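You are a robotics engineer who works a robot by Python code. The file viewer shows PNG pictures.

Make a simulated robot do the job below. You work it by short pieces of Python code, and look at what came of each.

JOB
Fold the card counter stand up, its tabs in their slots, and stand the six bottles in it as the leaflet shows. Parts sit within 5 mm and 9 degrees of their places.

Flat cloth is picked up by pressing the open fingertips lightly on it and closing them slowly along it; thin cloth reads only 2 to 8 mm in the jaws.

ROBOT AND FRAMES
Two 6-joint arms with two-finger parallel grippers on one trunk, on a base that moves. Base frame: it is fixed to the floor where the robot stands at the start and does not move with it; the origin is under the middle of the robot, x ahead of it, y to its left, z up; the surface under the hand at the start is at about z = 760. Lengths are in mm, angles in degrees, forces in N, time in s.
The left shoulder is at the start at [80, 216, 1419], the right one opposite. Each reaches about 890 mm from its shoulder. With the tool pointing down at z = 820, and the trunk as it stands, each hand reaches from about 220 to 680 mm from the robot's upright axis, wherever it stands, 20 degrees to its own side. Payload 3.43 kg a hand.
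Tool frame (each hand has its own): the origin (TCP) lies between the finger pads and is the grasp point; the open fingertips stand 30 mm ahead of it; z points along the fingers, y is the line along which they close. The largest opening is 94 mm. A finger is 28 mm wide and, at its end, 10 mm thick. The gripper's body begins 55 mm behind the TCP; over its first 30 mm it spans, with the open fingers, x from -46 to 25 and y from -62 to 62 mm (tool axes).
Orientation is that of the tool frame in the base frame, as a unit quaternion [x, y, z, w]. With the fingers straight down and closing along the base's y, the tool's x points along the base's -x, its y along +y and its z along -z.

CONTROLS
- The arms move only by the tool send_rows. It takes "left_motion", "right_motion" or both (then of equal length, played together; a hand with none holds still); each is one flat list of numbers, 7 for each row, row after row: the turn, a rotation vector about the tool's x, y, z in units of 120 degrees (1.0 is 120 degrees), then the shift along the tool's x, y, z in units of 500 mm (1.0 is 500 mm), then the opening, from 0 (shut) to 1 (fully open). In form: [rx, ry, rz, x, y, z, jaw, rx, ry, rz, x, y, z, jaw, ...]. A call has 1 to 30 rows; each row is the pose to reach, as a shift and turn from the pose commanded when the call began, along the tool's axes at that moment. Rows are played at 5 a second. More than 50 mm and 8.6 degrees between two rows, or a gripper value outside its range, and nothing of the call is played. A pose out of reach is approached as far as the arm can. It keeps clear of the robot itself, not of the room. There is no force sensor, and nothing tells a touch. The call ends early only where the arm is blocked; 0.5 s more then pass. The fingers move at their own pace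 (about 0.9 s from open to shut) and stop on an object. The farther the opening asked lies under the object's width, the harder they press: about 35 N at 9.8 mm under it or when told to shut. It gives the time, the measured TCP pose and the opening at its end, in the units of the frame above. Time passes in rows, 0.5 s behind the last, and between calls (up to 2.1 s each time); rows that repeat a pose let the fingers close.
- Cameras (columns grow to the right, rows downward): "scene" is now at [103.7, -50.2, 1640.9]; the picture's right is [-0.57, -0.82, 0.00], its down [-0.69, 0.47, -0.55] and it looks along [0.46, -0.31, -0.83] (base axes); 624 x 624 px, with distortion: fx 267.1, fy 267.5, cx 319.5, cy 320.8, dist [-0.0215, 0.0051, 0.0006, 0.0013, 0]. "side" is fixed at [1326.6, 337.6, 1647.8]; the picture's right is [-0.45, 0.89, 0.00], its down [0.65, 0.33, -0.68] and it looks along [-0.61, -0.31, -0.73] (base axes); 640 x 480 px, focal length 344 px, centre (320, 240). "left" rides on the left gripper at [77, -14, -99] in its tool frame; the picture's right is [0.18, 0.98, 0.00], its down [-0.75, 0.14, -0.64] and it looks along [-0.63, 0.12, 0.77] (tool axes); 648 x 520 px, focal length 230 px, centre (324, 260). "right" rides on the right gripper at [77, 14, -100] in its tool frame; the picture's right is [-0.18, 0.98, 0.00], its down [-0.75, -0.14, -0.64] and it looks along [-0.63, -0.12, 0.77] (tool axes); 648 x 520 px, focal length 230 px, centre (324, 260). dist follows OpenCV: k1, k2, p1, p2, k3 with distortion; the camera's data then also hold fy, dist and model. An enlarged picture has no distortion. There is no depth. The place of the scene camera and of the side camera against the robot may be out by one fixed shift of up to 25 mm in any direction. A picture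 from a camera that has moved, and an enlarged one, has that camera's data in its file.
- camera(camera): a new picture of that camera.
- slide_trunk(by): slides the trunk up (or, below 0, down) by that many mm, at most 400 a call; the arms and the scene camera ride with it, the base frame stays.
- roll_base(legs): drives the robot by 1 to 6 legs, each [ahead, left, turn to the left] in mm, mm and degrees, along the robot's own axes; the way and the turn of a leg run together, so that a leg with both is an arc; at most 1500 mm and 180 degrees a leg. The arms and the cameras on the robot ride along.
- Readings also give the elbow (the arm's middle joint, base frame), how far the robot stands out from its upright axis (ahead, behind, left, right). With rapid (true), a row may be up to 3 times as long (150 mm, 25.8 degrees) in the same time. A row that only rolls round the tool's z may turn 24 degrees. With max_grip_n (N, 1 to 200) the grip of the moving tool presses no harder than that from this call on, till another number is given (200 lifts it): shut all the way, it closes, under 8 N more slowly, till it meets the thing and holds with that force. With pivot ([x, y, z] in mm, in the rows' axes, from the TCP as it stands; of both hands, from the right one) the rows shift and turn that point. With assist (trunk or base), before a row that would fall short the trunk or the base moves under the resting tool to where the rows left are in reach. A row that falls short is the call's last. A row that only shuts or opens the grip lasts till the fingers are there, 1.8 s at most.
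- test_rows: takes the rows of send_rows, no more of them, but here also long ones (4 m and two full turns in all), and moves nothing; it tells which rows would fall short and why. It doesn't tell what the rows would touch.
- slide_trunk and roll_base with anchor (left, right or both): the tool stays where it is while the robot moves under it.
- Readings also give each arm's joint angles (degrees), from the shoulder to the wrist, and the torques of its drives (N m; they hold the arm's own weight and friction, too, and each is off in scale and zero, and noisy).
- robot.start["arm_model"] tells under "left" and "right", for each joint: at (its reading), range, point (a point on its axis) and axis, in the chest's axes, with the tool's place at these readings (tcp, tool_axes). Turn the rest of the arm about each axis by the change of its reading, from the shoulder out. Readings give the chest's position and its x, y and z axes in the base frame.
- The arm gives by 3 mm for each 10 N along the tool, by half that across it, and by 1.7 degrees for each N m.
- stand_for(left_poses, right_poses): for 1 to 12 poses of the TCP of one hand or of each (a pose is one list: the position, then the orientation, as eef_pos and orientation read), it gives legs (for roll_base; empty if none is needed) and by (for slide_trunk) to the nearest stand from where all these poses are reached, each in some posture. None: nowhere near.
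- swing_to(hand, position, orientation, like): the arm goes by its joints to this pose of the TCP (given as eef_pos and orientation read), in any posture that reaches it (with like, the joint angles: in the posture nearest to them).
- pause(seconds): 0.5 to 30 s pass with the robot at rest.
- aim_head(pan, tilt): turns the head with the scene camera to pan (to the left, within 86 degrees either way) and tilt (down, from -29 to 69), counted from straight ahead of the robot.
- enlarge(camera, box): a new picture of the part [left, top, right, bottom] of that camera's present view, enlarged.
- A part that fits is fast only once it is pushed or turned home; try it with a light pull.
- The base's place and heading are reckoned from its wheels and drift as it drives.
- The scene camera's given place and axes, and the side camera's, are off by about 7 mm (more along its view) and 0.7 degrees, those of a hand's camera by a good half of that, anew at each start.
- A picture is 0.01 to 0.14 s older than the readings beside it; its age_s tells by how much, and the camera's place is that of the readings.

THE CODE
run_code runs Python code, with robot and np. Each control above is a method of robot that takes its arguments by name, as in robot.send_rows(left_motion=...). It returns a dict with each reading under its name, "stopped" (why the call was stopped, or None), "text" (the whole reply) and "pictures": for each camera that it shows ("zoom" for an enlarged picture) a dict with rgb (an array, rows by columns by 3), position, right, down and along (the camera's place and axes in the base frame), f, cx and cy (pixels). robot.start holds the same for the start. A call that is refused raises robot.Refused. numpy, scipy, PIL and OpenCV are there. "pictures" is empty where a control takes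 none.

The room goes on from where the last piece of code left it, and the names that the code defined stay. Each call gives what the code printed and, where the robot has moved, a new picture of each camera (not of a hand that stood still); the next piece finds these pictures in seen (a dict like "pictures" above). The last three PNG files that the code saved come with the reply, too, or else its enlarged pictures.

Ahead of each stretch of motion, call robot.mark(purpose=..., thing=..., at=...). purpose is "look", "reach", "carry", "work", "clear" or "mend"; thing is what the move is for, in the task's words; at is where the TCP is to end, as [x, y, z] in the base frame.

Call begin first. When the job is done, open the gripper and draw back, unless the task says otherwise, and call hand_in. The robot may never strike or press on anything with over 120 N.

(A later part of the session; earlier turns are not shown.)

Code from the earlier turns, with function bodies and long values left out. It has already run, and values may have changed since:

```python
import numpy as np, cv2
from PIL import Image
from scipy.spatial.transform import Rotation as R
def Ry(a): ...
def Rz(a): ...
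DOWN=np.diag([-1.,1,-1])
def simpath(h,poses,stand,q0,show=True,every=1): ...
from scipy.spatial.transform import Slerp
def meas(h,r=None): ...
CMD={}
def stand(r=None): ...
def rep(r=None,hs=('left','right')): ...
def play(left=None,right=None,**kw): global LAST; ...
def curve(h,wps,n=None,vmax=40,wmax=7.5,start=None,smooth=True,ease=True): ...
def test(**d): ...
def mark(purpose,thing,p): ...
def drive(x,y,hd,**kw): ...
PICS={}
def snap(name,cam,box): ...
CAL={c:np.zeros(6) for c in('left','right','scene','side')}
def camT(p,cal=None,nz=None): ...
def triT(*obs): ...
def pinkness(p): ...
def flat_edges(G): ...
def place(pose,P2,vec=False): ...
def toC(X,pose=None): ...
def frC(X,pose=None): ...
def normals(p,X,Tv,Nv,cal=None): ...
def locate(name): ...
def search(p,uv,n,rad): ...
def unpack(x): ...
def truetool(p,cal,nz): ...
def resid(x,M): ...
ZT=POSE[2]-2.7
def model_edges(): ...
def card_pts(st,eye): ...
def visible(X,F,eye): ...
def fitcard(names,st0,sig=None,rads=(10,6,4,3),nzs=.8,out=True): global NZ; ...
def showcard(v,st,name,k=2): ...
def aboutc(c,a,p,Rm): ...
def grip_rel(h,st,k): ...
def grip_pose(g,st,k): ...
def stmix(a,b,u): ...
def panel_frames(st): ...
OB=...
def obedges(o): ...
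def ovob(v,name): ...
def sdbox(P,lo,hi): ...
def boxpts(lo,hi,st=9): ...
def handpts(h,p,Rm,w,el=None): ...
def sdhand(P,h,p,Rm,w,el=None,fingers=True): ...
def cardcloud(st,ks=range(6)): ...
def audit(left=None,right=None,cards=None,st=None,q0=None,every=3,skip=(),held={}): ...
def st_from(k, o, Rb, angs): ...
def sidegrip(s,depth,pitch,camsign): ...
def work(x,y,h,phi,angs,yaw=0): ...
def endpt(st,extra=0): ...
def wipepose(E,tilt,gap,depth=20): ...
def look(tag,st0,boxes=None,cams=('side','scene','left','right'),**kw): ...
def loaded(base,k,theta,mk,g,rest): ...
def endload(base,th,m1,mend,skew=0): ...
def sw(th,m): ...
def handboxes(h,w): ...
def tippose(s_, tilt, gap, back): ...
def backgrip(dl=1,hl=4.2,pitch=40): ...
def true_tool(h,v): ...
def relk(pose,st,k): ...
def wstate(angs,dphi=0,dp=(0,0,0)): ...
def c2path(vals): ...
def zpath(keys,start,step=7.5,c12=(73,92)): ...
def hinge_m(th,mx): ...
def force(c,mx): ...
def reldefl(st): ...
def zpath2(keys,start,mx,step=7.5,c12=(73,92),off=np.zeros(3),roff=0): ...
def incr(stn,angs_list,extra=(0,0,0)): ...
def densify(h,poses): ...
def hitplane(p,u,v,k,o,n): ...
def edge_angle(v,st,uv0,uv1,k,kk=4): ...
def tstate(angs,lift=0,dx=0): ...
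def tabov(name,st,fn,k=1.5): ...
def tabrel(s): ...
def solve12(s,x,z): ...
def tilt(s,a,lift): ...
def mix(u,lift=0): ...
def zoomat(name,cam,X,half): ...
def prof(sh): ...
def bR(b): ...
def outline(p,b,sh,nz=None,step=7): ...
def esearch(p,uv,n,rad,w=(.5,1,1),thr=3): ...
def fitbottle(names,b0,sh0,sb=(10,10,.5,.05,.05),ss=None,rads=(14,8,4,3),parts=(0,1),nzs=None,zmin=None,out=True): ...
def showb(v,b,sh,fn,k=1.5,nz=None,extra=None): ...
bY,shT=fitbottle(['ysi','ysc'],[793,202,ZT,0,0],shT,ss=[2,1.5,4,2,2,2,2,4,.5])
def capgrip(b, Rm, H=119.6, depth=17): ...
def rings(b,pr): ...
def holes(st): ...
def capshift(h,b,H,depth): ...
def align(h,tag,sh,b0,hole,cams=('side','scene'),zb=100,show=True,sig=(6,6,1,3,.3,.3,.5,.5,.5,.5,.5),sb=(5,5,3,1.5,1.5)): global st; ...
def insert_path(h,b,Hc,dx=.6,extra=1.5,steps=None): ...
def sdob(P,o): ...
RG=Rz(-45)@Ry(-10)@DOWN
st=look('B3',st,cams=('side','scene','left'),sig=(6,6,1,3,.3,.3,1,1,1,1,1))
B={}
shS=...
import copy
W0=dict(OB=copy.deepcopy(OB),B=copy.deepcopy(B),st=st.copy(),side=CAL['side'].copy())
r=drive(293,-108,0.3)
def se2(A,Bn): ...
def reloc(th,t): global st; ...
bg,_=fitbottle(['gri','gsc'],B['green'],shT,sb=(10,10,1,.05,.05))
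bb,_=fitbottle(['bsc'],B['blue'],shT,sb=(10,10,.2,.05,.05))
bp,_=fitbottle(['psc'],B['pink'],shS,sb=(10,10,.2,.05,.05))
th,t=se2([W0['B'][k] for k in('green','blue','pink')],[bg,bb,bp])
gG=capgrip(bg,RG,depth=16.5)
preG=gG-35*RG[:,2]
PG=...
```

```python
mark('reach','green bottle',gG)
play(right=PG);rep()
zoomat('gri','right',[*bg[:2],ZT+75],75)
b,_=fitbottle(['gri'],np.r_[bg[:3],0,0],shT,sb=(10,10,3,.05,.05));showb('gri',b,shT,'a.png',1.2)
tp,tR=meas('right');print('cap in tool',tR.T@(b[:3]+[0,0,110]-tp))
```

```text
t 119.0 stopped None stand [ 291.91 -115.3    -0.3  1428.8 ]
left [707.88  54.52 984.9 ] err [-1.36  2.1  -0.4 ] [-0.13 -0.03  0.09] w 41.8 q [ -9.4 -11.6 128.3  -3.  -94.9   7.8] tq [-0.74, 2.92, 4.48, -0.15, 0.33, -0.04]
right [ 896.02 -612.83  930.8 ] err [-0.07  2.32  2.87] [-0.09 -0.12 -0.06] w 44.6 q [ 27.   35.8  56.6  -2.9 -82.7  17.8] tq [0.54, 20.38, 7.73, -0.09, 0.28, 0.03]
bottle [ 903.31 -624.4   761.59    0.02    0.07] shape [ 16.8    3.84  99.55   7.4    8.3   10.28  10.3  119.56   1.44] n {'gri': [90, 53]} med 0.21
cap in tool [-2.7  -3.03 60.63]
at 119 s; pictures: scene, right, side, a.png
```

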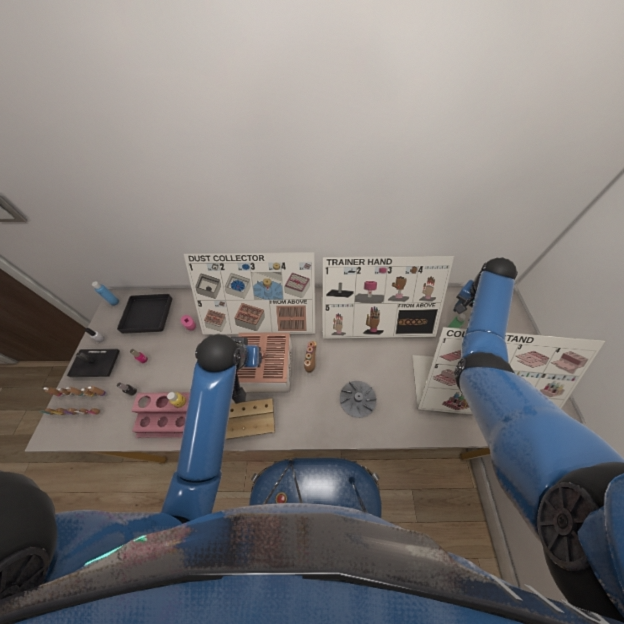

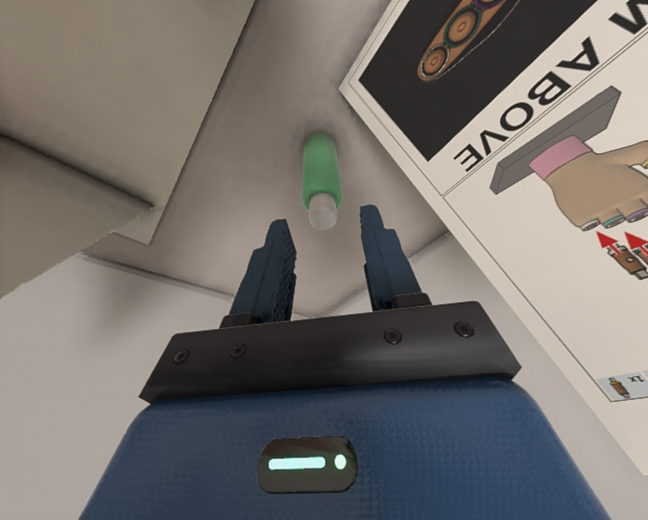

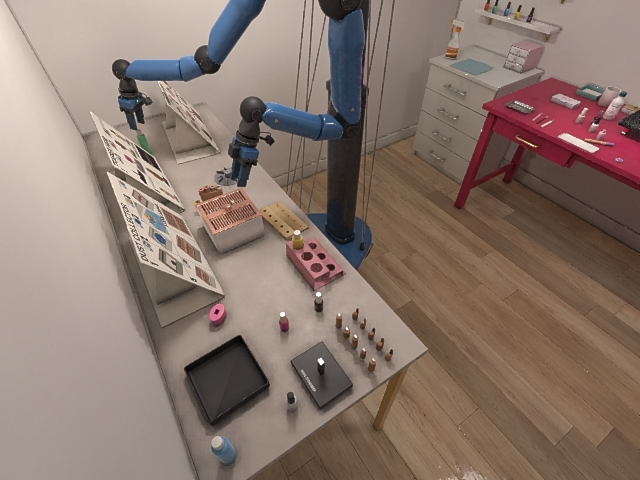

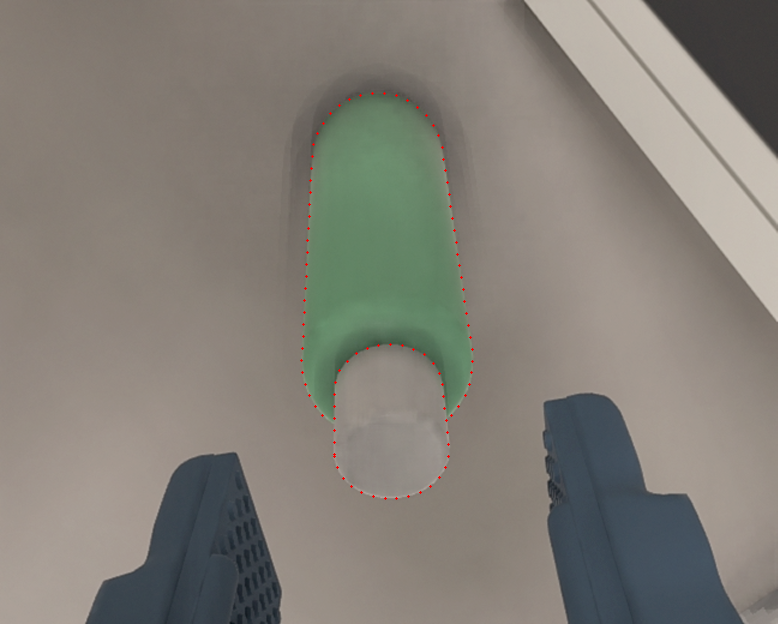

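```python
HL=holes(st)
def ori(yaw,tl): return Rz(yaw)@Ry(-tl)@DOWN
def qs(h,S,p,Rm):
    q,e,el=simpath(h,[(p,Rm)],S,[0,15,0,85,0,-90,0],show=False)[0];return f"{np.round(q[[0,1,3,4,5,6]]).astype(int).tolist()}{'!' if e>1 else ''}"
for S in [(230,410,0,1429),(260,410,0,1429),(290,410,0,1429),(260,410,0,1500)]:
    print(S)
    for tl in(10,16):
        Rm=ori(10,tl);g=capgrip(HL['bm'],Rm)
        print(' green',tl,qs('right',S,g+[0,0,3],Rm),qs('right',S,g+[0,0,75],Rm),qs('right',S,g+[0,0,140],Rm))
    for tl in(20,30,40):
        Rm=ori(0,tl);g=capgrip(B['blue'],Rm);R2_=ori(-15,tl);g2_=capgrip(HL['bl'],R2_)
        print(' blue',tl,qs('left',S,g,Rm),qs('left',S,g+[0,0,90],Rm),qs('left',S,g2_,R2_),qs('left',S,g2_+[0,0,75],R2_))
```

```text
(230, 410, 0, 1429)
 green 10 [-25, -5, 108, -3, -93, 15] [-25, -3, 118, -3, -106, 14] [-25, 2, 126, -3, -115, 13]!
 green 16 [-26, -9, 110, -4, -86, 16] [-26, -7, 121, -4, -99, 15] [-26, -2, 129, -5, -112, 14]
 blue 20 [5, 51, 25, 2, -54, -6]! [5, 57, 25, 2, -61, -6]! [-40, -4, 104, -8, -82, 25] [-40, -2, 115, -8, -95, 23]
 blue 30 [6, 48, 25, 3, -43, -7]! [6, 55, 25, 4, -50, -7]! [-43, -9, 106, -14, -70, 30] [-43, -8, 118, -14, -84, 26]
 blue 40 [6, 56, 2, 8, -18, -11]! [6, 47, 35, 6, -43, -9] [-46, -14, 106, -23, -59, 37] [-46, -13, 119, -21, -71, 32]
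(260, 410, 0, 1429)
 green 10 [-28, -9, 112, -3, -93, 17] [-28, -7, 123, -3, -106, 16] [-28, -2, 131, -3, -115, 16]!
 green 16 [-29, -13, 114, -5, -86, 19] [-29, -11, 125, -5, -99, 18] [-29, -6, 134, -6, -112, 16]
 blue 20 [6, 50, 25, 2, -54, -6]! [6, 57, 25, 2, -61, -6]! [-44, -7, 107, -9, -82, 28] [-44, -5, 119, -9, -96, 26]
 blue 30 [6, 47, 25, 4, -42, -8]! [6, 47, 40, 4, -58, -7] [-47, -13, 109, -16, -71, 34] [-47, -11, 121, -16, -84, 30]
 blue 40 [6, 55, 2, 11, -18, -16]! [6, 38, 52, 5, -51, -8] [-51, -17, 108, -26, -60, 43] [-51, -16, 122, -24, -73, 37]
(290, 410, 0, 1429)
 green 10 [-31, -14, 116, -3, -93, 20] [-31, -11, 127, -4, -106, 19] [-31, -6, 135, -4, -115, 18]!
 green 16 [-32, -17, 118, -6, -85, 22] [-32, -15, 129, -6, -99, 21] [-32, -10, 138, -7, -112, 19]
 blue 20 [6, 49, 25, 2, -53, -7]! [6, 48, 41, 2, -69, -6] [-48, -11, 111, -11, -83, 32] [-48, -9, 122, -11, -97, 30]
 blue 30 [6, 46, 25, 5, -41, -9] [6, 39, 55, 3, -64, -7] [-52, -16, 112, -18, -72, 39] [-52, -14, 124, -18, -85, 35]
 blue 40 [7, 36, 39, 7, -36, -11] [7, 32, 63, 5, -56, -8] [-57, -20, 110, -29, -62, 49] [-57, -19, 124, -27, -74, 42]
(260, 410, 0, 1500)
 green 10 [-28, -9, 99, -3, -80, 18] [-28, -9, 112, -3, -93, 17] [-28, -7, 122, -3, -105, 16]
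 green 16 [-29, -13, 101, -5, -73, 20] [-29, -13, 114, -5, -86, 19] [-29, -11, 125, -5, -98, 18]
 blue 20 [6, 45, 25, 2, -48, -6]! [6, 51, 25, 2, -55, -6]! [-44, -7, 94, -10, -70, 31] [-44, -7, 108, -9, -83, 28]
 blue 30 [6, 42, 25, 3, -37, -7]! [6, 49, 25, 4, -44, -8]! [-47, -11, 95, -18, -59, 38] [-47, -13, 110, -16, -72, 34]
 blue 40 [6, 50, 2, 7, -13, -11]! [6, 45, 26, 8, -31, -12] [-51, -15, 94, -30, -49, 50] [-51, -17, 109, -26, -61, 43]
at 119 s; pictures: none, as the robot has not moved
```

```python
tp,tR=meas('right')
d=capshift('right',b,119.6,16.5)-2.0*tR[:,1]+1.5*np.r_[tR[:2,0],0];print(d)
p0=CMD['right'][0];gG=p0+d
P=[(p0+d*[.6,.6,.4],RG,.44),(p0+d*[.93,.93,.82],RG,.40),(gG,RG,.38)]
play(right=P)
play(right=[(gG,RG,0.)],max_grip_n=22);rep()
zoomat('gri','right',[*b[:2],ZT+70],100)
b2,_=fitbottle(['gri'],b,shT,sb=(10,10,3,2,2));showb('gri',b2,shT,'a.png',1.2)
tp,tR=meas('right');print('cap in tool',tR.T@(b2[:3]+bR(b2)@[0,0,110]-tp))
relG=(tR.T@(b2[:3]-tp),tR.T@bR(b2));print(relG)
def heldcheck(P,rel,sh,skip=(),every=2):
    X=np.concatenate([rings(np.zeros(5),np.c_[np.full(6,sh[0]),np.linspace(0,sh[2],6)])[::4]]);X=X@rel[1].T+rel[0]
    for i,(p,Rm,j) in enumerate(P):
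        Y=X@Rm.T+p;m=sorted((sdob(Y,o).min(),k) for k,o in OB.items() if k not in skip and k!='table')[:2]
        if i%every==0 or m[0][0]<15:print(i,'foot',np.round(Rm@rel[0]+p-[0,0,ZT]),[(k,round(x)) for x,k in m])
S=stand();trav=np.array([S[0]+335,S[1]-75,1036.]);RTv=ori(10,17)
PG2=curve('right',[(gG+[-4,4,45],RG,0.),(gG+[-16,40,112],ori(-42,11),0.),(np.array([852,-455,1030.]),ori(-32,14),0.),(np.array([750,-320,1036.]),ori(-12,16),0.),(trav,RTv,0.)],vmax=36)
heldcheck(PG2,relG,shT,skip=('green',));audit(None,PG2,None,every=2,skip=('green',));
```

```text
[  1.09  -8.2  -36.58]
t 121.2 stopped None stand [ 292.   -115.25   -0.3  1428.8 ]
left [707.97  54.57 984.9 ] err [-1.27  2.15 -0.4 ] [-0.13 -0.03  0.09] w 41.8 q [ -9.4 -11.6 128.3  -3.  -94.9   7.8] tq [-0.56, 2.73, 4.87, -0.11, 0.2, -0.18]
right [ 894.96 -621.47  894.  ] err [-2.22  1.88  2.66] [ 0.14 -0.01  0.27] w 20.0 q [ 27.9  38.7  44.7  -2.9 -73.9  17.3] tq [0.43, 20.22, 7.28, -0.09, 0.1, 0.02]
bottle [ 903.71 -623.3   759.43   -0.95   -1.68] shape [ 16.8    3.84  99.55   7.4    8.3   10.28  10.3  119.56   1.44] n {'gri': [61, 35]} med 0.27
cap in tool [-4.12  1.24 25.73]
(array([ 15.77,   4.61, 133.87]), array([[-0.7 ,  0.69, -0.18],
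       [ 0.7 ,  0.71, -0.03],
       [ 0.11, -0.15, -0.98]]))
0 foot [ 905. -625.   14.] [('tleaf', 31), ('strut', 107)]
2 foot [ 898. -609.   79.] [('tleaf', 29), ('strut', 108)]
4 foot [ 888. -568.  116.] [('tleaf', 42), ('strut', 96)]
6 foot [ 879. -504.  131.] [('tleaf', 57), ('cleaf', 97)]
8 foot [ 862. -442.  137.] [('tleaf', 74), ('cleaf', 77)]
10 foot [ 827. -387.  140.] [('cleaf', 79), ('tleaf', 106)]
12 foot [ 784. -335.  142.] [('cleaf', 112), ('fan', 129)]
14 foot [ 743. -283.  142.] [('fan', 111), ('palm', 149)]
16 foot [ 699. -233.  142.] [('fan', 111), ('palm', 124)]
18 foot [ 658. -190.  143.] [('fan', 111), ('palm', 128)]
 0 | l q[-10, -12, 128, -3, -95, 8] e0 dust 79 | r q[28, 38, 49, -3, -77, 17] e0 cleaf 46 | hh 406
 2 | l q[-10, -12, 128, -3, -95, 8] e0 dust 79 | r q[27, 34, 68, -3, -92, 16] e0 cleaf 40 | hh 395
 4 | l q[-10, -12, 128, -3, -95, 8] e0 dust 79 | r q[23, 29, 82, -3, -100, 16] e0 cleaf 53 | hh 377
 6 | l q[-10, -12, 128, -3, -95, 8] e0 dust 79 | r q[17, 23, 94, -4, -105, 17] e0 cleaf 56 | hh 351
 8 | l q[-10, -12, 128, -3, -95, 8] e0 dust 79 | r q[10, 18, 103, -5, -108, 17] e0 cleaf 49 | hh 331
10 | l q[-10, -12, 128, -3, -95, 8] e0 dust 79 | r q[5, 11, 114, -5, -110, 15] e0 cleaf 66 | hh 308
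12 | l q[-10, -12, 128, -3, -95, 8] e0 dust 79 | r q[-2, 4, 123, -5, -112, 14] e0 cleaf 101 | hh 277
14 | l q[-10, -12, 128, -3, -95, 8] e0 dust 79 | r q[-10, -2, 130, -5, -113, 14] e0 cleaf 149 | hh 232
16 | l q[-10, -12, 128, -3, -95, 8] e0 dust 79 | r q[-21, -7, 136, -6, -112, 16] e0 palm 198 | hh 189
18 | l q[-10, -12, 128, -3, -95, 8] e0 dust 79 | r q[-31, -11, 139, -7, -112, 19] e0 dust 196 | hh 151
19 | l q[-10, -12, 128, -3, -95, 8] e0 dust 79 | r q[-34, -12, 139, -7, -112, 20] e0 dust 191 | hh 145
at 121 s; pictures: scene, right, side, a.png
```

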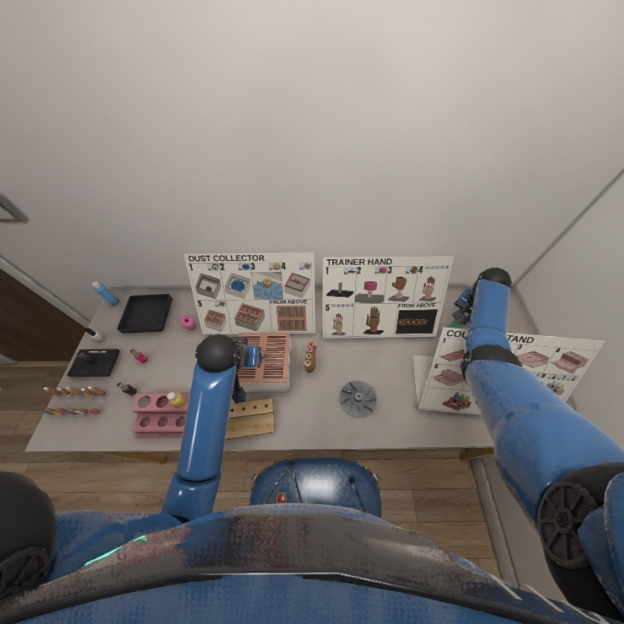

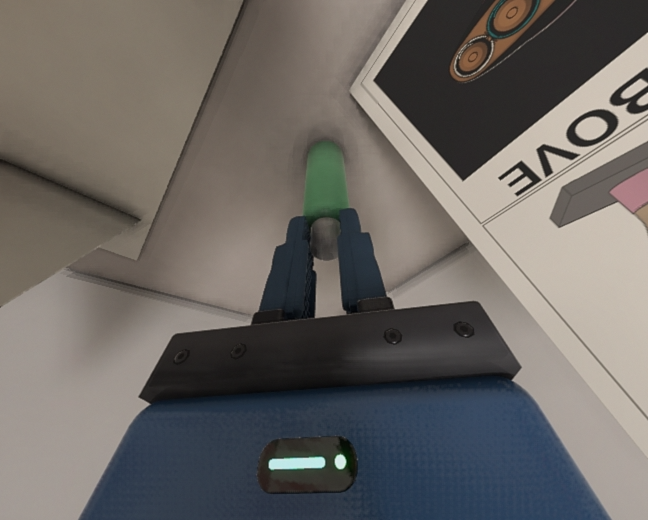

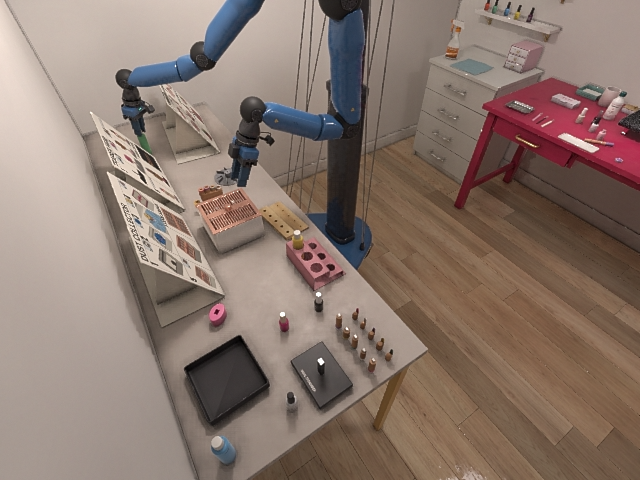

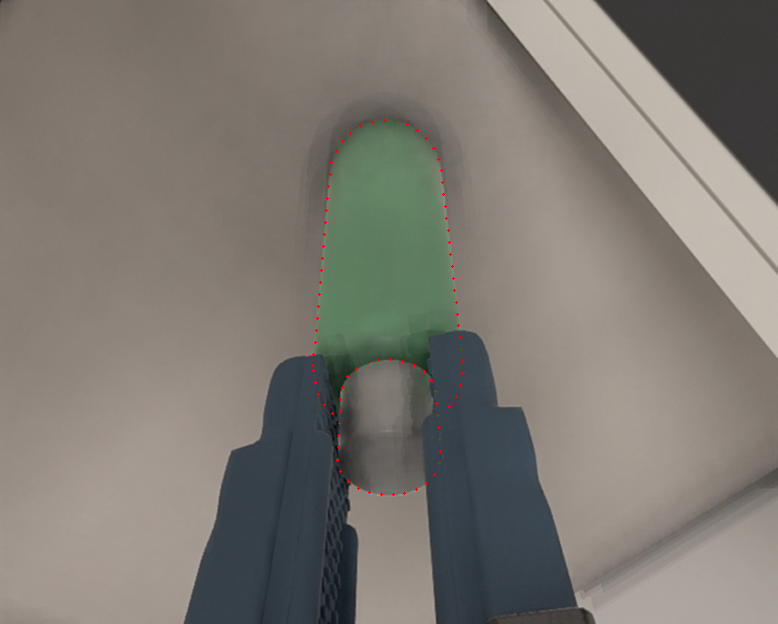

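```python
trav=np.array([S[0]+335,S[1]-100,1036.]);RTv=ori(8,17)
PG2=curve('right',[(gG+[-4,4,45],RG,0.),(gG+[-16,40,112],ori(-42,11),0.),(np.array([852,-455,1030.]),ori(-32,14),0.),(np.array([750,-325,1036.]),ori(-12,16),0.),(trav,RTv,0.)],vmax=36)
t_=test(right=PG2);print(t_[:200])
if t_.startswith('every'):
    mark('carry','green bottle',np.r_[HL['bm'][:2],896])
    play(right=PG2);rep()
    tp,tR=meas('right');b0=np.r_[tR@relG[0]+tp,0,0];ax=(tR@relG[1])[:,2];b0[3:]=np.degrees(ax[:2])
    zoomat('gri','right',b0[:3]+[0,0,70],100)
    b2,_=fitbottle(['gri'],b0,shT,sb=(5,5,3,3,3));showb('gri',b2,shT,'a.png',1.2)
    relG=(tR.T@(b2[:3]-tp),tR.T@bR(b2));print(relG[0],relG[1][:,2],'cap',tR.T@(b2[:3]+bR(b2)@[0,0,110]-tp))
```

```text
every row is in reach
t 125.6 stopped None stand [ 291.87 -115.44   -0.3  1428.8 ]
left [707.79  54.47 985.  ] err [-1.44  2.05 -0.3 ] [-0.13 -0.03  0.09] w 41.8 q [ -9.4 -11.6 128.3  -3.  -94.9   7.8] tq [-0.07, 2.69, 4.52, -0.05, 0.33, -0.11]
right [ 625.34 -214.38 1037.7 ] err [-1.66  0.87  1.7 ] [0.05 0.14 0.  ] w 19.6 q [ -29.   -13.5  141.7   -6.2 -112.2   17.7] tq [-0.49, 4.05, 7.07, -0.05, 0.25, 0.11]
bottle [ 647.45 -208.04  906.87   -6.29   -2.36] shape [ 16.8    3.84  99.55   7.4    8.3   10.28  10.3  119.56   1.44] n {'gri': [60, 34]} med 0.26
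[ 16.17   3.03 131.81] [-0.18 -0.02 -0.98] cap [-3.52  0.37 23.62]
at 126 s; pictures: scene, right, side, a.png
```

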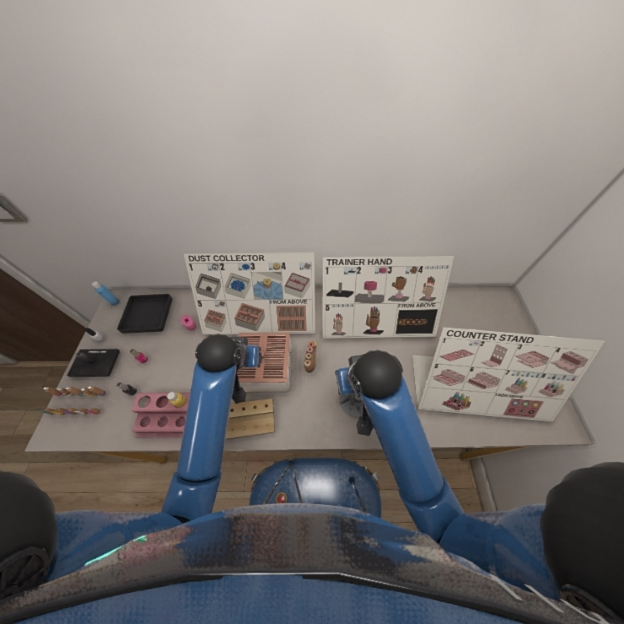

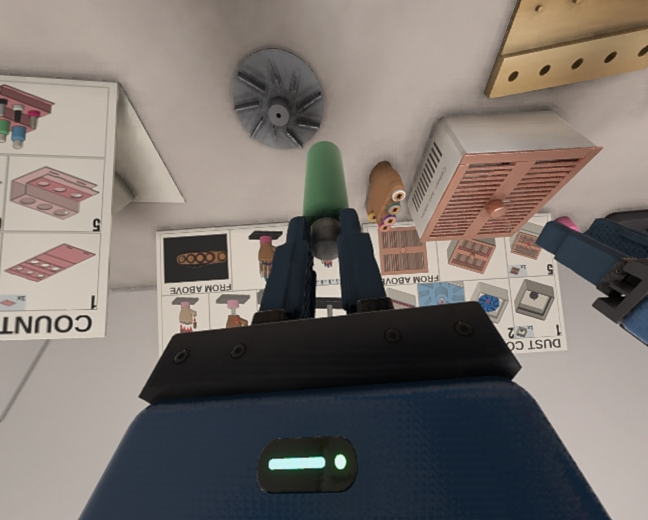

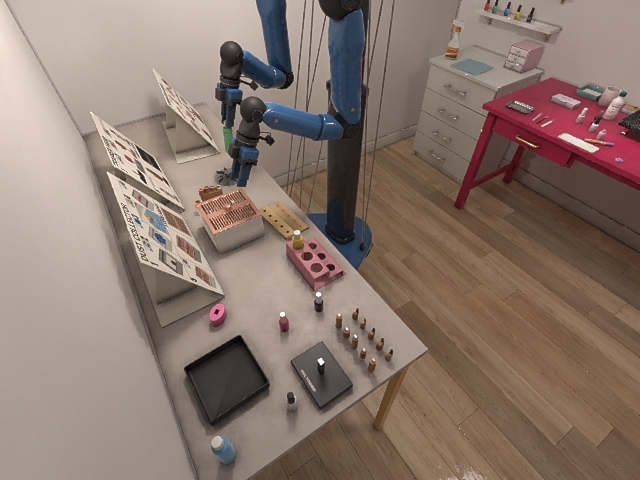

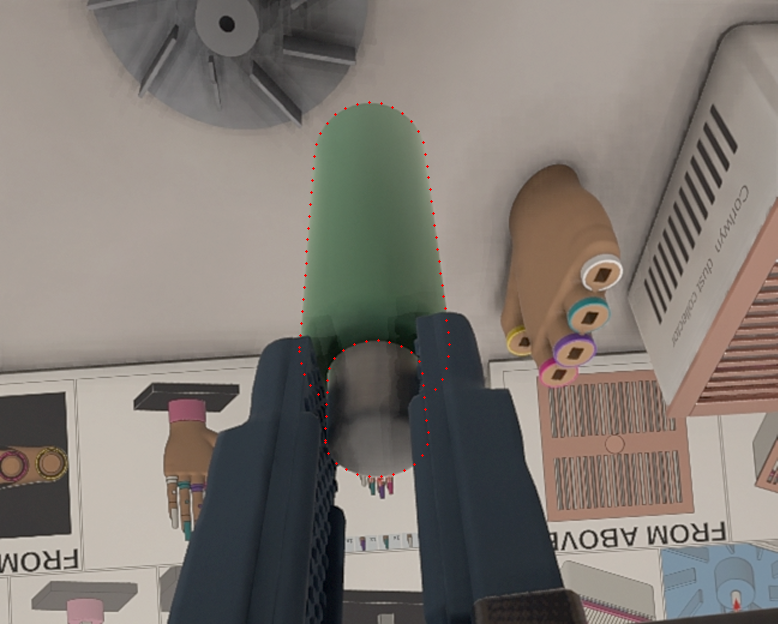

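```python
r=drive(297,410,0.0);rep();print(r['stopped'])
reloc(0,np.zeros(3))
for nm in('blue','pink','white'):zoomat(nm+'sc','scene',[*B[nm][:2],ZT+50],30)
showb('bluesc',B['blue'],shT,'a.png',1)
zoomat('cri','right',[610,335,790],90);showcard('cri',st,'b.png',1)
```

```text
t 129.3 stopped None stand [ 299.79  406.85   -0.8  1427.5 ]
left [720.28 571.56 986.3 ] err [0. 0. 0.] [0. 0. 0.] w 41.8 q [ -9.4 -11.6 128.3  -3.  -94.9   7.8] tq [-1.13, 3.0, 4.82, -0.28, 0.17, -0.06]
right [ 633.41  304.87 1037.9 ] err [0. 0. 0.] [0. 0. 0.] w 19.6 q [ -29.   -13.4  141.5   -6.2 -112.1   17.7] tq [-0.1, 3.27, 6.98, -0.01, 0.44, 0.0]
None
at 129 s; pictures: scene, right, left, side, a.png, b.png
```

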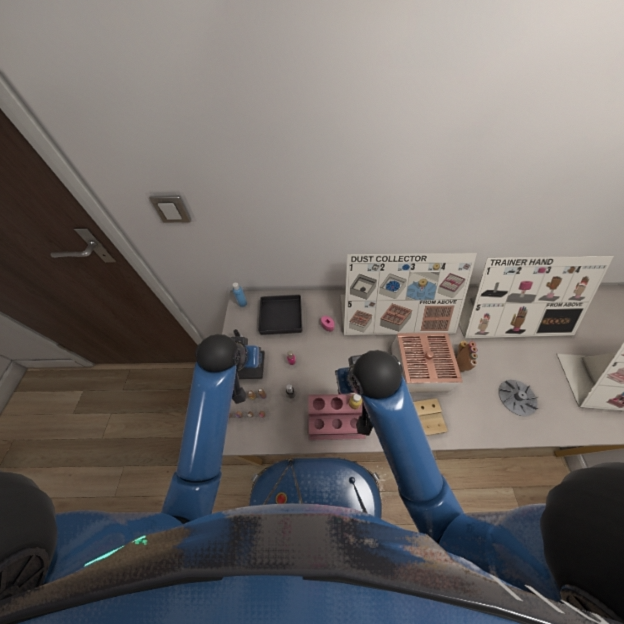

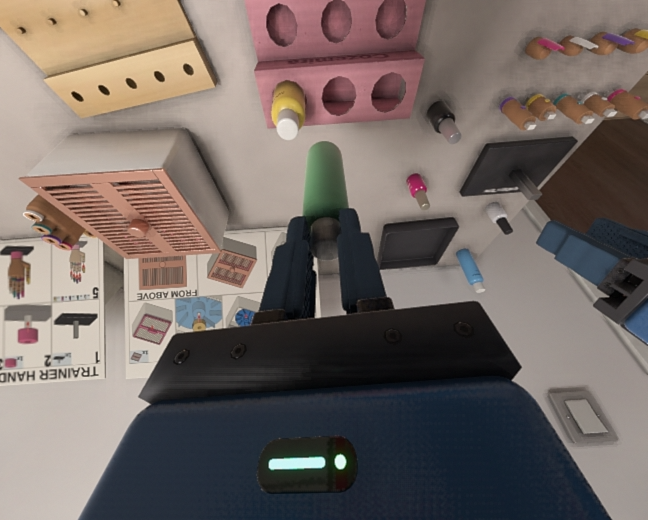

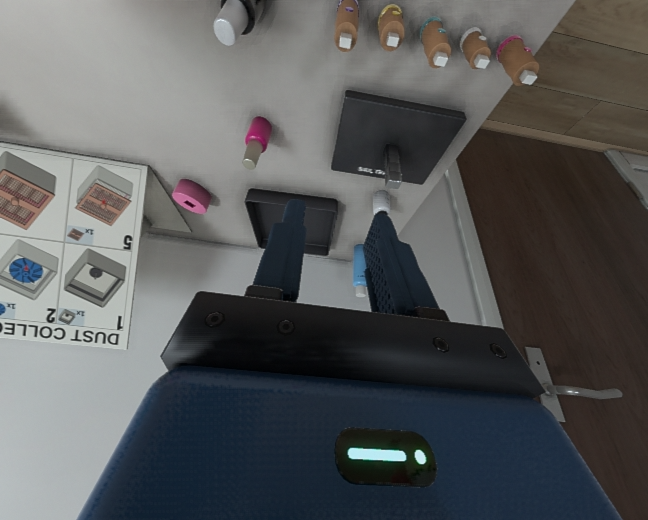

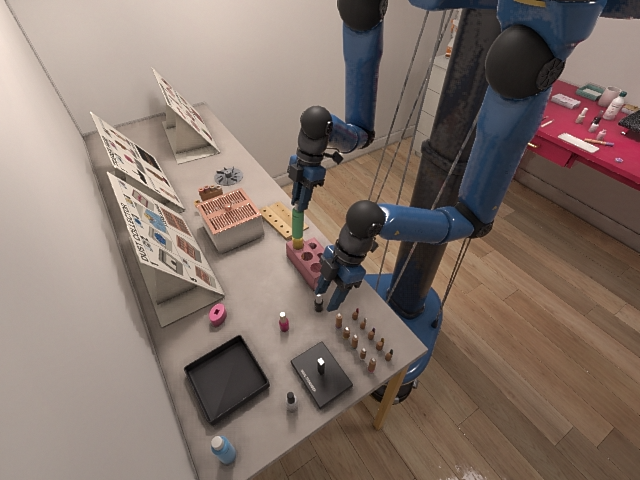

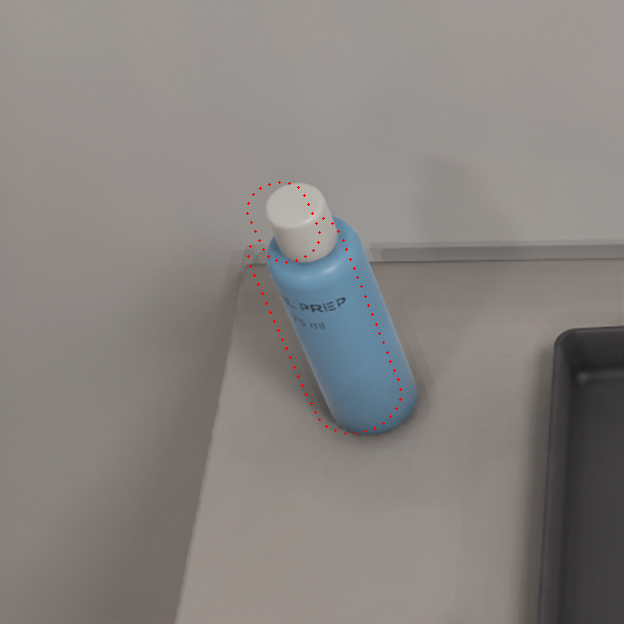

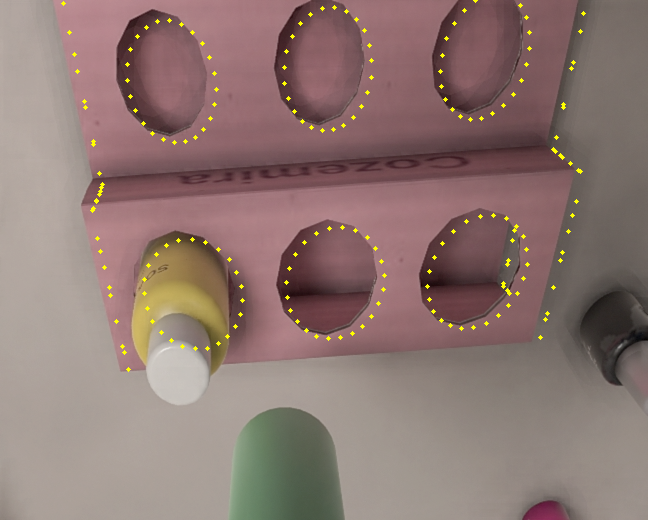

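```python
bb,_=fitbottle(['bluesc'],B['blue'],shT,sb=(10,10,.2,.05,.05),rads=(26,14,6,3));bp,_=fitbottle(['pinksc'],B['pink'],shS,sb=(10,10,.2,.05,.05),rads=(26,14,6,3))
s=look('C0',st,cams=('scene',),sig=(10,10,.3,3,.1,.1,.2,.2,.2,.2,.2),rads=(30,16,8,4,3))
cp=lambda s,y:s[:3]+Rz(s[3])@[60,y,0]
th,t=se2([W0['B']['blue'],W0['B']['pink'],cp(W0['st'],60),cp(W0['st'],-60)],[bb,bp,cp(s,60),cp(s,-60)]);reloc(th,t);print(t)
st=look('C0',st,cams=('side','scene','right'),sig=(6,6,1,3,.3,.3,.5,.5,.5,.5,.5))
HL=holes(st);print(HL,B)
def pose_for(rel,foot,yaw):
    # tool pose that puts the held bottle upright with its foot at 'foot', tool heading 'yaw'
    a=rel[1][:,2];Rm=ori(yaw,np.degrees(np.arcsin(-a[0])));v=Rm@a
    ax=np.cross(v,[0,0,1]);Rm=R.from_rotvec(ax).as_matrix()@Rm
    return np.array(foot)-Rm@rel[0],Rm
hp,hR=pose_for(relG,HL['bm']+[.5,0,1.35+8],5);print(hp,hR)
PG3=curve('right',[(hp+[0,-3,52],Slerp([0,1],R.from_matrix([CMD['right'][1],hR]))(.6).as_matrix(),0.),(hp+[0,0,15],hR,0.),(hp,hR,0.)],vmax=18)
heldcheck(PG3,relG,shT,skip=('green',),every=1);print(test(right=PG3)[:100]);audit(None,PG3,None,every=2,skip=('green',));
```

```text
bottle [1058.48  680.01  760.95    0.2    -0.04] shape [ 16.8    3.84  99.55   7.4    8.3   10.28  10.3  119.56   1.44] n {'bluesc': [73, 33]} med 0.24
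bottle [805.55 475.97 760.82   0.02   0.01] shape [13.29  2.18 40.34  4.35  5.94  8.81  7.31 73.95  1.52] n {'pinksc': [36, 35]} med 0.35
card [548.7  331.56 761.32  -0.04   0.01   0.06] angles [ 92.83  87.3   93.98 -93.81  93.57] 
 n {'scC0': [24, 0, 23, 6, 33, 0]} med 0.07 nz {'scene': array([ 0.01,  0.02, -0.96])}
Traceback (most recent call last):
  File "code102", line 4, in <module>
    th,t=se2([W0['B']['blue'],W0['B']['pink'],cp(W0['st'],60),cp(W0['st'],-60)],[bb,bp,cp(s,60),cp(s,-60)]);reloc(th,t);print(t)
         ~~~^^^^^^^^^^^^^^^^^^^^^^^^^^^^^^^^^^^^^^^^^^^^^^^^^^^^^^^^^^^^^^^^^^^^^^^^^^^^^^^^^^^^^^^^^^^^^^^
  File "code95", line 2, in se2
    A=np.array(A)[:,:2];Bn=np.array(Bn)[:,:2];a=A-A.mean(0);b=Bn-Bn.mean(0)
      ~~~~~~~~^^^
ValueError: setting an array element with a sequence. The requested array has an inhomogeneous shape after 1 dimensions. The detected shape was (4,) + inhomogeneous part.
at 129 s; pictures: 585_zoom.png
```

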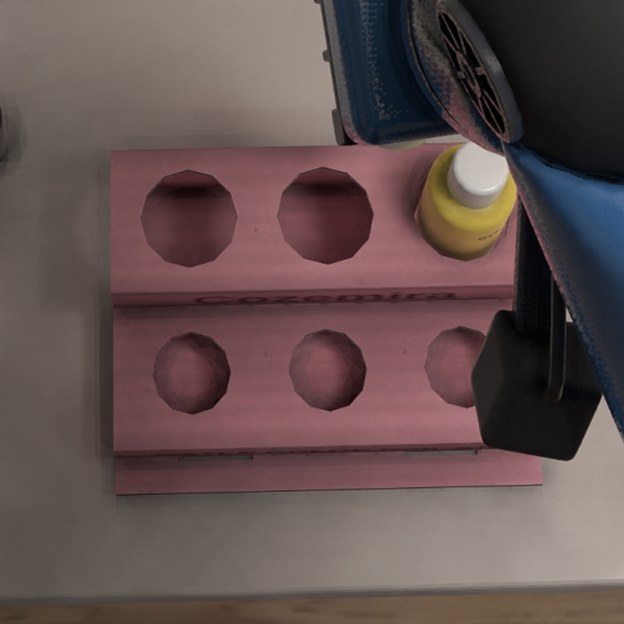

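```python
th,t=se2([W0['B']['blue'][:3],W0['B']['pink'][:3],cp(W0['st'],60),cp(W0['st'],-60)],[bb[:3],bp[:3],cp(s,60),cp(s,-60)]);reloc(th,t);print(t)
st=look('C0',st,cams=('side','scene','right'),sig=(6,6,1,3,.3,.3,.5,.5,.5,.5,.5))
HL=holes(st);print(HL,B)
def pose_for(rel,foot,yaw):
    # tool pose that puts the held bottle upright with its foot at 'foot', tool heading 'yaw'
    a=rel[1][:,2];Rm=ori(yaw,np.degrees(np.arcsin(-a[0])));v=Rm@a
    ax=np.cross(v,[0,0,1]);Rm=R.from_rotvec(ax).as_matrix()@Rm
    return np.array(foot)-Rm@rel[0],Rm
hp,hR=pose_for(relG,HL['bm']+[.5,0,1.35+8],5);print(hp,hR)
PG3=curve('right',[(hp+[0,-3,52],Slerp([0,1],R.from_matrix([CMD['right'][1],hR]))(.6).as_matrix(),0.),(hp+[0,0,15],hR,0.),(hp,hR,0.)],vmax=18)
heldcheck(PG3,relG,shT,skip=('green',),every=1);print(test(right=PG3)[:100]);audit(None,PG3,None,every=2,skip=('green',));
RB=ori(3,35)
def capgrip2(b,Rm,hc,ahead):
    # pads centred on the cap at height hc; the fingertips stand 'ahead' beyond that point
    return np.array([b[0],b[1],ZT+hc])-(30-ahead)*Rm[:,2]
gB=capgrip2(B['blue'],RB,112,8);print(gB,qs('left',stand(),gB,RB))
```

```text
th -0.23811464951586564 res [[0.6, 0.3], [-0.3, 0.1], [-0.1, -0.2], [-0.2, -0.2]]
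[-2.96 -1.63  0.  ]
card [548.51 331.78 761.49  -0.12   0.03   0.08] angles [ 92.77  87.26  93.98 -93.69  93.47] 
 n {'siC0': [7, 20, 31, 0, 26, 2], 'scC0': [25, 0, 23, 6, 32, 0], 'riC0': [4, 2, 44, 14, 44, 0]} med 0.089 nz {'right': array([ 0.41, -0.65,  0.11]), 'scene': array([-0.05,  0.01, -0.68]), 'side': array([-0.04,  0.05,  0.02])}
{'bl': array([640.19, 385.31, 821.43]), 'bm': array([640.08, 331.51, 821.35]), 'br': array([639.97, 277.71, 821.27]), 'fl': array([588.52, 385.46, 787.52]), 'fm': array([588.41, 331.66, 787.44]), 'fr': array([588.3 , 277.87, 787.36])} {'blue': array([1059.07,  680.35,  760.95,    0.  ,    0.  ]), 'green': array([ 899.68, -629.92,  761.72,    0.  ,    0.  ]), 'pink': array([805.27, 476.07, 760.8 ,   0.  ,   0.  ]), 'black': array([690.65, 475.92, 759.94,   0.  ,   0.  ]), 'white': array([890.48, 666.92, 760.88,   0.  ,   0.  ])}
[632.9  331.02 963.31] [[-0.98 -0.09  0.18]
 [-0.09  1.   -0.01]
 [-0.18 -0.02 -0.98]]
0 foot [653. 319. 141.] [('yellow', 19), ('black', 148)]
1 foot [649. 329. 130.] [('yellow', 19), ('black', 135)]
2 foot [645. 331. 117.] [('yellow', 21), ('black', 129)]
3 foot [643. 332. 102.] [('yellow', 21), ('black', 125)]
4 foot [641. 332.  86.] [('yellow', 21), ('black', 123)]
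5 foot [641. 332.  75.] [('yellow', 20), ('black', 123)]
6 foot [641. 332.  70.] [('yellow', 20), ('black', 123)]
every row is in reach
 0 | l q[-9, -11, 128, -3, -95, 8] e0 black 131 | r q[-31, -12, 140, -7, -113, 20] e0 yellow 117 | hh 161
 2 | l q[-9, -11, 128, -3, -95, 8] e0 black 131 | r q[-34, -11, 135, -7, -113, 24] e0 yellow 97 | hh 142
 4 | l q[-9, -11, 128, -3, -95, 8] e0 black 131 | r q[-34, -12, 130, -6, -109, 25] e0 yellow 70 | hh 140
 6 | l q[-9, -11, 128, -3, -95, 8] e0 black 131 | r q[-34, -12, 127, -6, -106, 26] e0 yellow 55 | hh 140
[1046.47  679.69  890.83] [6, 36, 42, 2, -44, -3]
at 129 s; pictures: scene, side, 588_zoom.png, 590_zoom.png, 592_zoom.png
```

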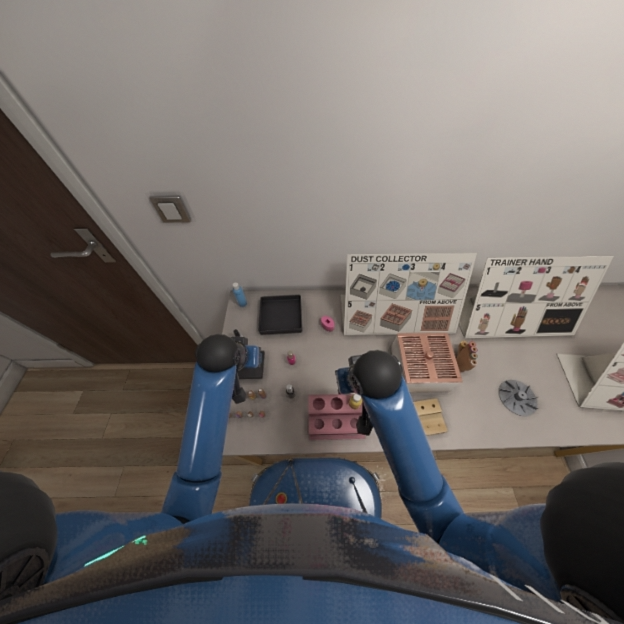

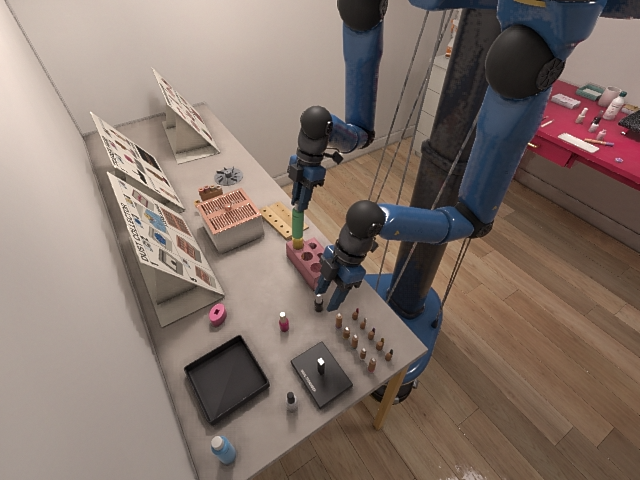

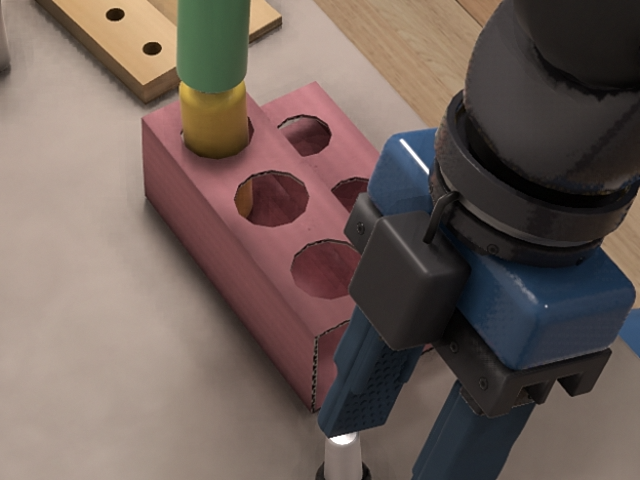

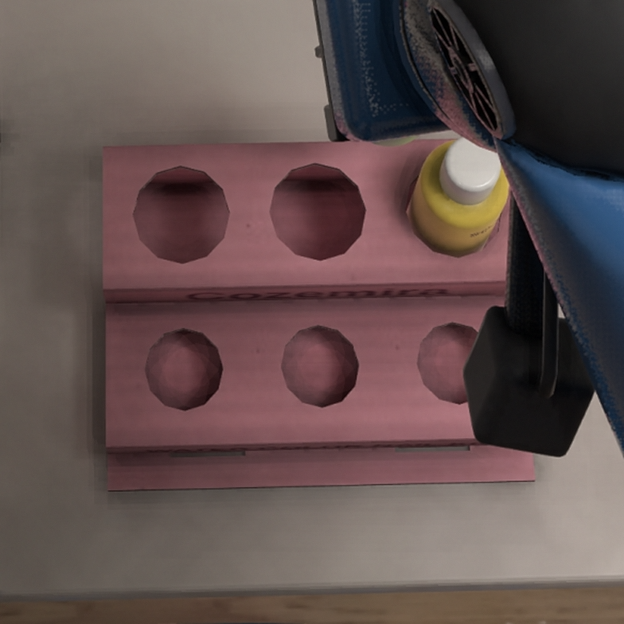

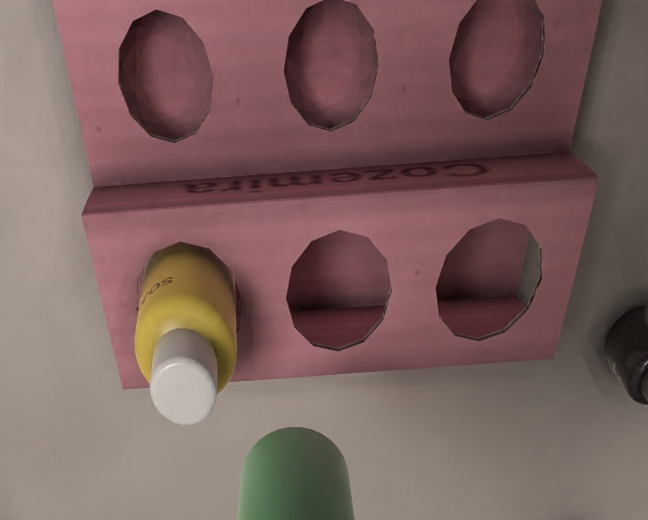

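```python
preB=gB-40*RB[:,2]
PL=curve('left',[(np.array([900,650,975.]),ori(2,30),.46),(gB-70*RB[:,2]+[-6,0,0],RB,.46),(preB,RB,.46)],vmax=34)
PG3=curve('right',[(hp+[0,-3,52],Slerp([0,1],R.from_matrix([CMD['right'][1],hR]))(.6).as_matrix(),0.),(hp+[0,0,15],hR,0.),(hp,hR,0.)],n=len(PL))
OB['wall']=('b',1112,1200,-1000,2000,1000)
print(len(PL),test(left=PL,right=PG3)[:100]);audit(PL,PG3,None,every=3,skip=('green',))
mark('carry','green bottle',hp-[0,0,68])
play(left=PL,right=PG3);rep()
tp,tR=meas('right')
b3,Hc=align('right','C1',shT,np.r_[tR@relG[0]+tp,0,0],'bm',cams=('side','scene'))
```

```text
13 every row is in reach
 0 | l q[-7, -10, 127, -2, -94, 6] e0 post 132 | r q[-30, -13, 141, -6, -113, 19] e0 yellow 119 | hh 175
 3 | l q[0, 0, 115, 0, -89, 1] e0 post 118 | r q[-33, -11, 137, -7, -113, 23] e0 yellow 107 | hh 191
 6 | l q[4, 10, 100, 1, -81, -1] e0 white 108 | r q[-34, -11, 133, -7, -112, 24] e0 yellow 89 | hh 203
 9 | l q[6, 21, 80, 2, -68, -3] e0 blue 72 | r q[-34, -12, 129, -6, -109, 25] e0 yellow 68 | hh 211
12 | l q[6, 29, 61, 2, -55, -3] e0 blue 21 | r q[-34, -12, 127, -6, -106, 26] e0 yellow 55 | hh 210
t 132.4 stopped None stand [ 299.71  407.38   -0.8  1429.1 ]
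left [1020.94  681.58  923.8 ] err [-2.62  3.09  0.2 ] [-0.04  0.1  -0.18] w 41.8 q [  6.5  28.6  61.7   1.9 -55.4  -3.4] tq [0.57, 14.31, 5.67, 0.08, 0.55, -0.19]
right [634.05 332.17 963.9 ] err [1.15 1.14 0.59] [0.05 0.03 0.21] w 19.6 q [ -33.6  -12.5  127.1   -6.  -106.    25.2] tq [0.23, 4.44, 7.97, -0.1, 0.12, 0.03]
card [548.13 331.16 760.81  -0.1    0.03   0.05] angles [ 92.74  87.23  93.96 -93.66  93.24] 
 n {'siC1': [39, 21, 27, 6, 42, 4], 'scC1': [20, 0, 15, 7, 17, 0], 'riC1': [24, 1, 35, 14, 59, 0]} med 0.095 nz {'right': array([ 0.96, -0.12,  0.02]), 'scene': array([  0.15,   0.13, -32.67]), 'side': array([-0.08,  0.  ,  0.04])}
bottle [642.4  330.81 828.86  -0.1    0.37] shape [ 16.8    3.84  99.55   7.4    8.3   10.28  10.3  119.56   1.44] n {'siC1b': [82, 18], 'scC1b': [15, 4], 'riC1b': [71, 36]} med 0.32
axis at hole - hole [ 2.68 -0.19] bottom above rim 6.812886617485924 bottom above base 66.70671172768473
at 132 s; pictures: scene, right, left, side, a.png, b.png, c.png
```

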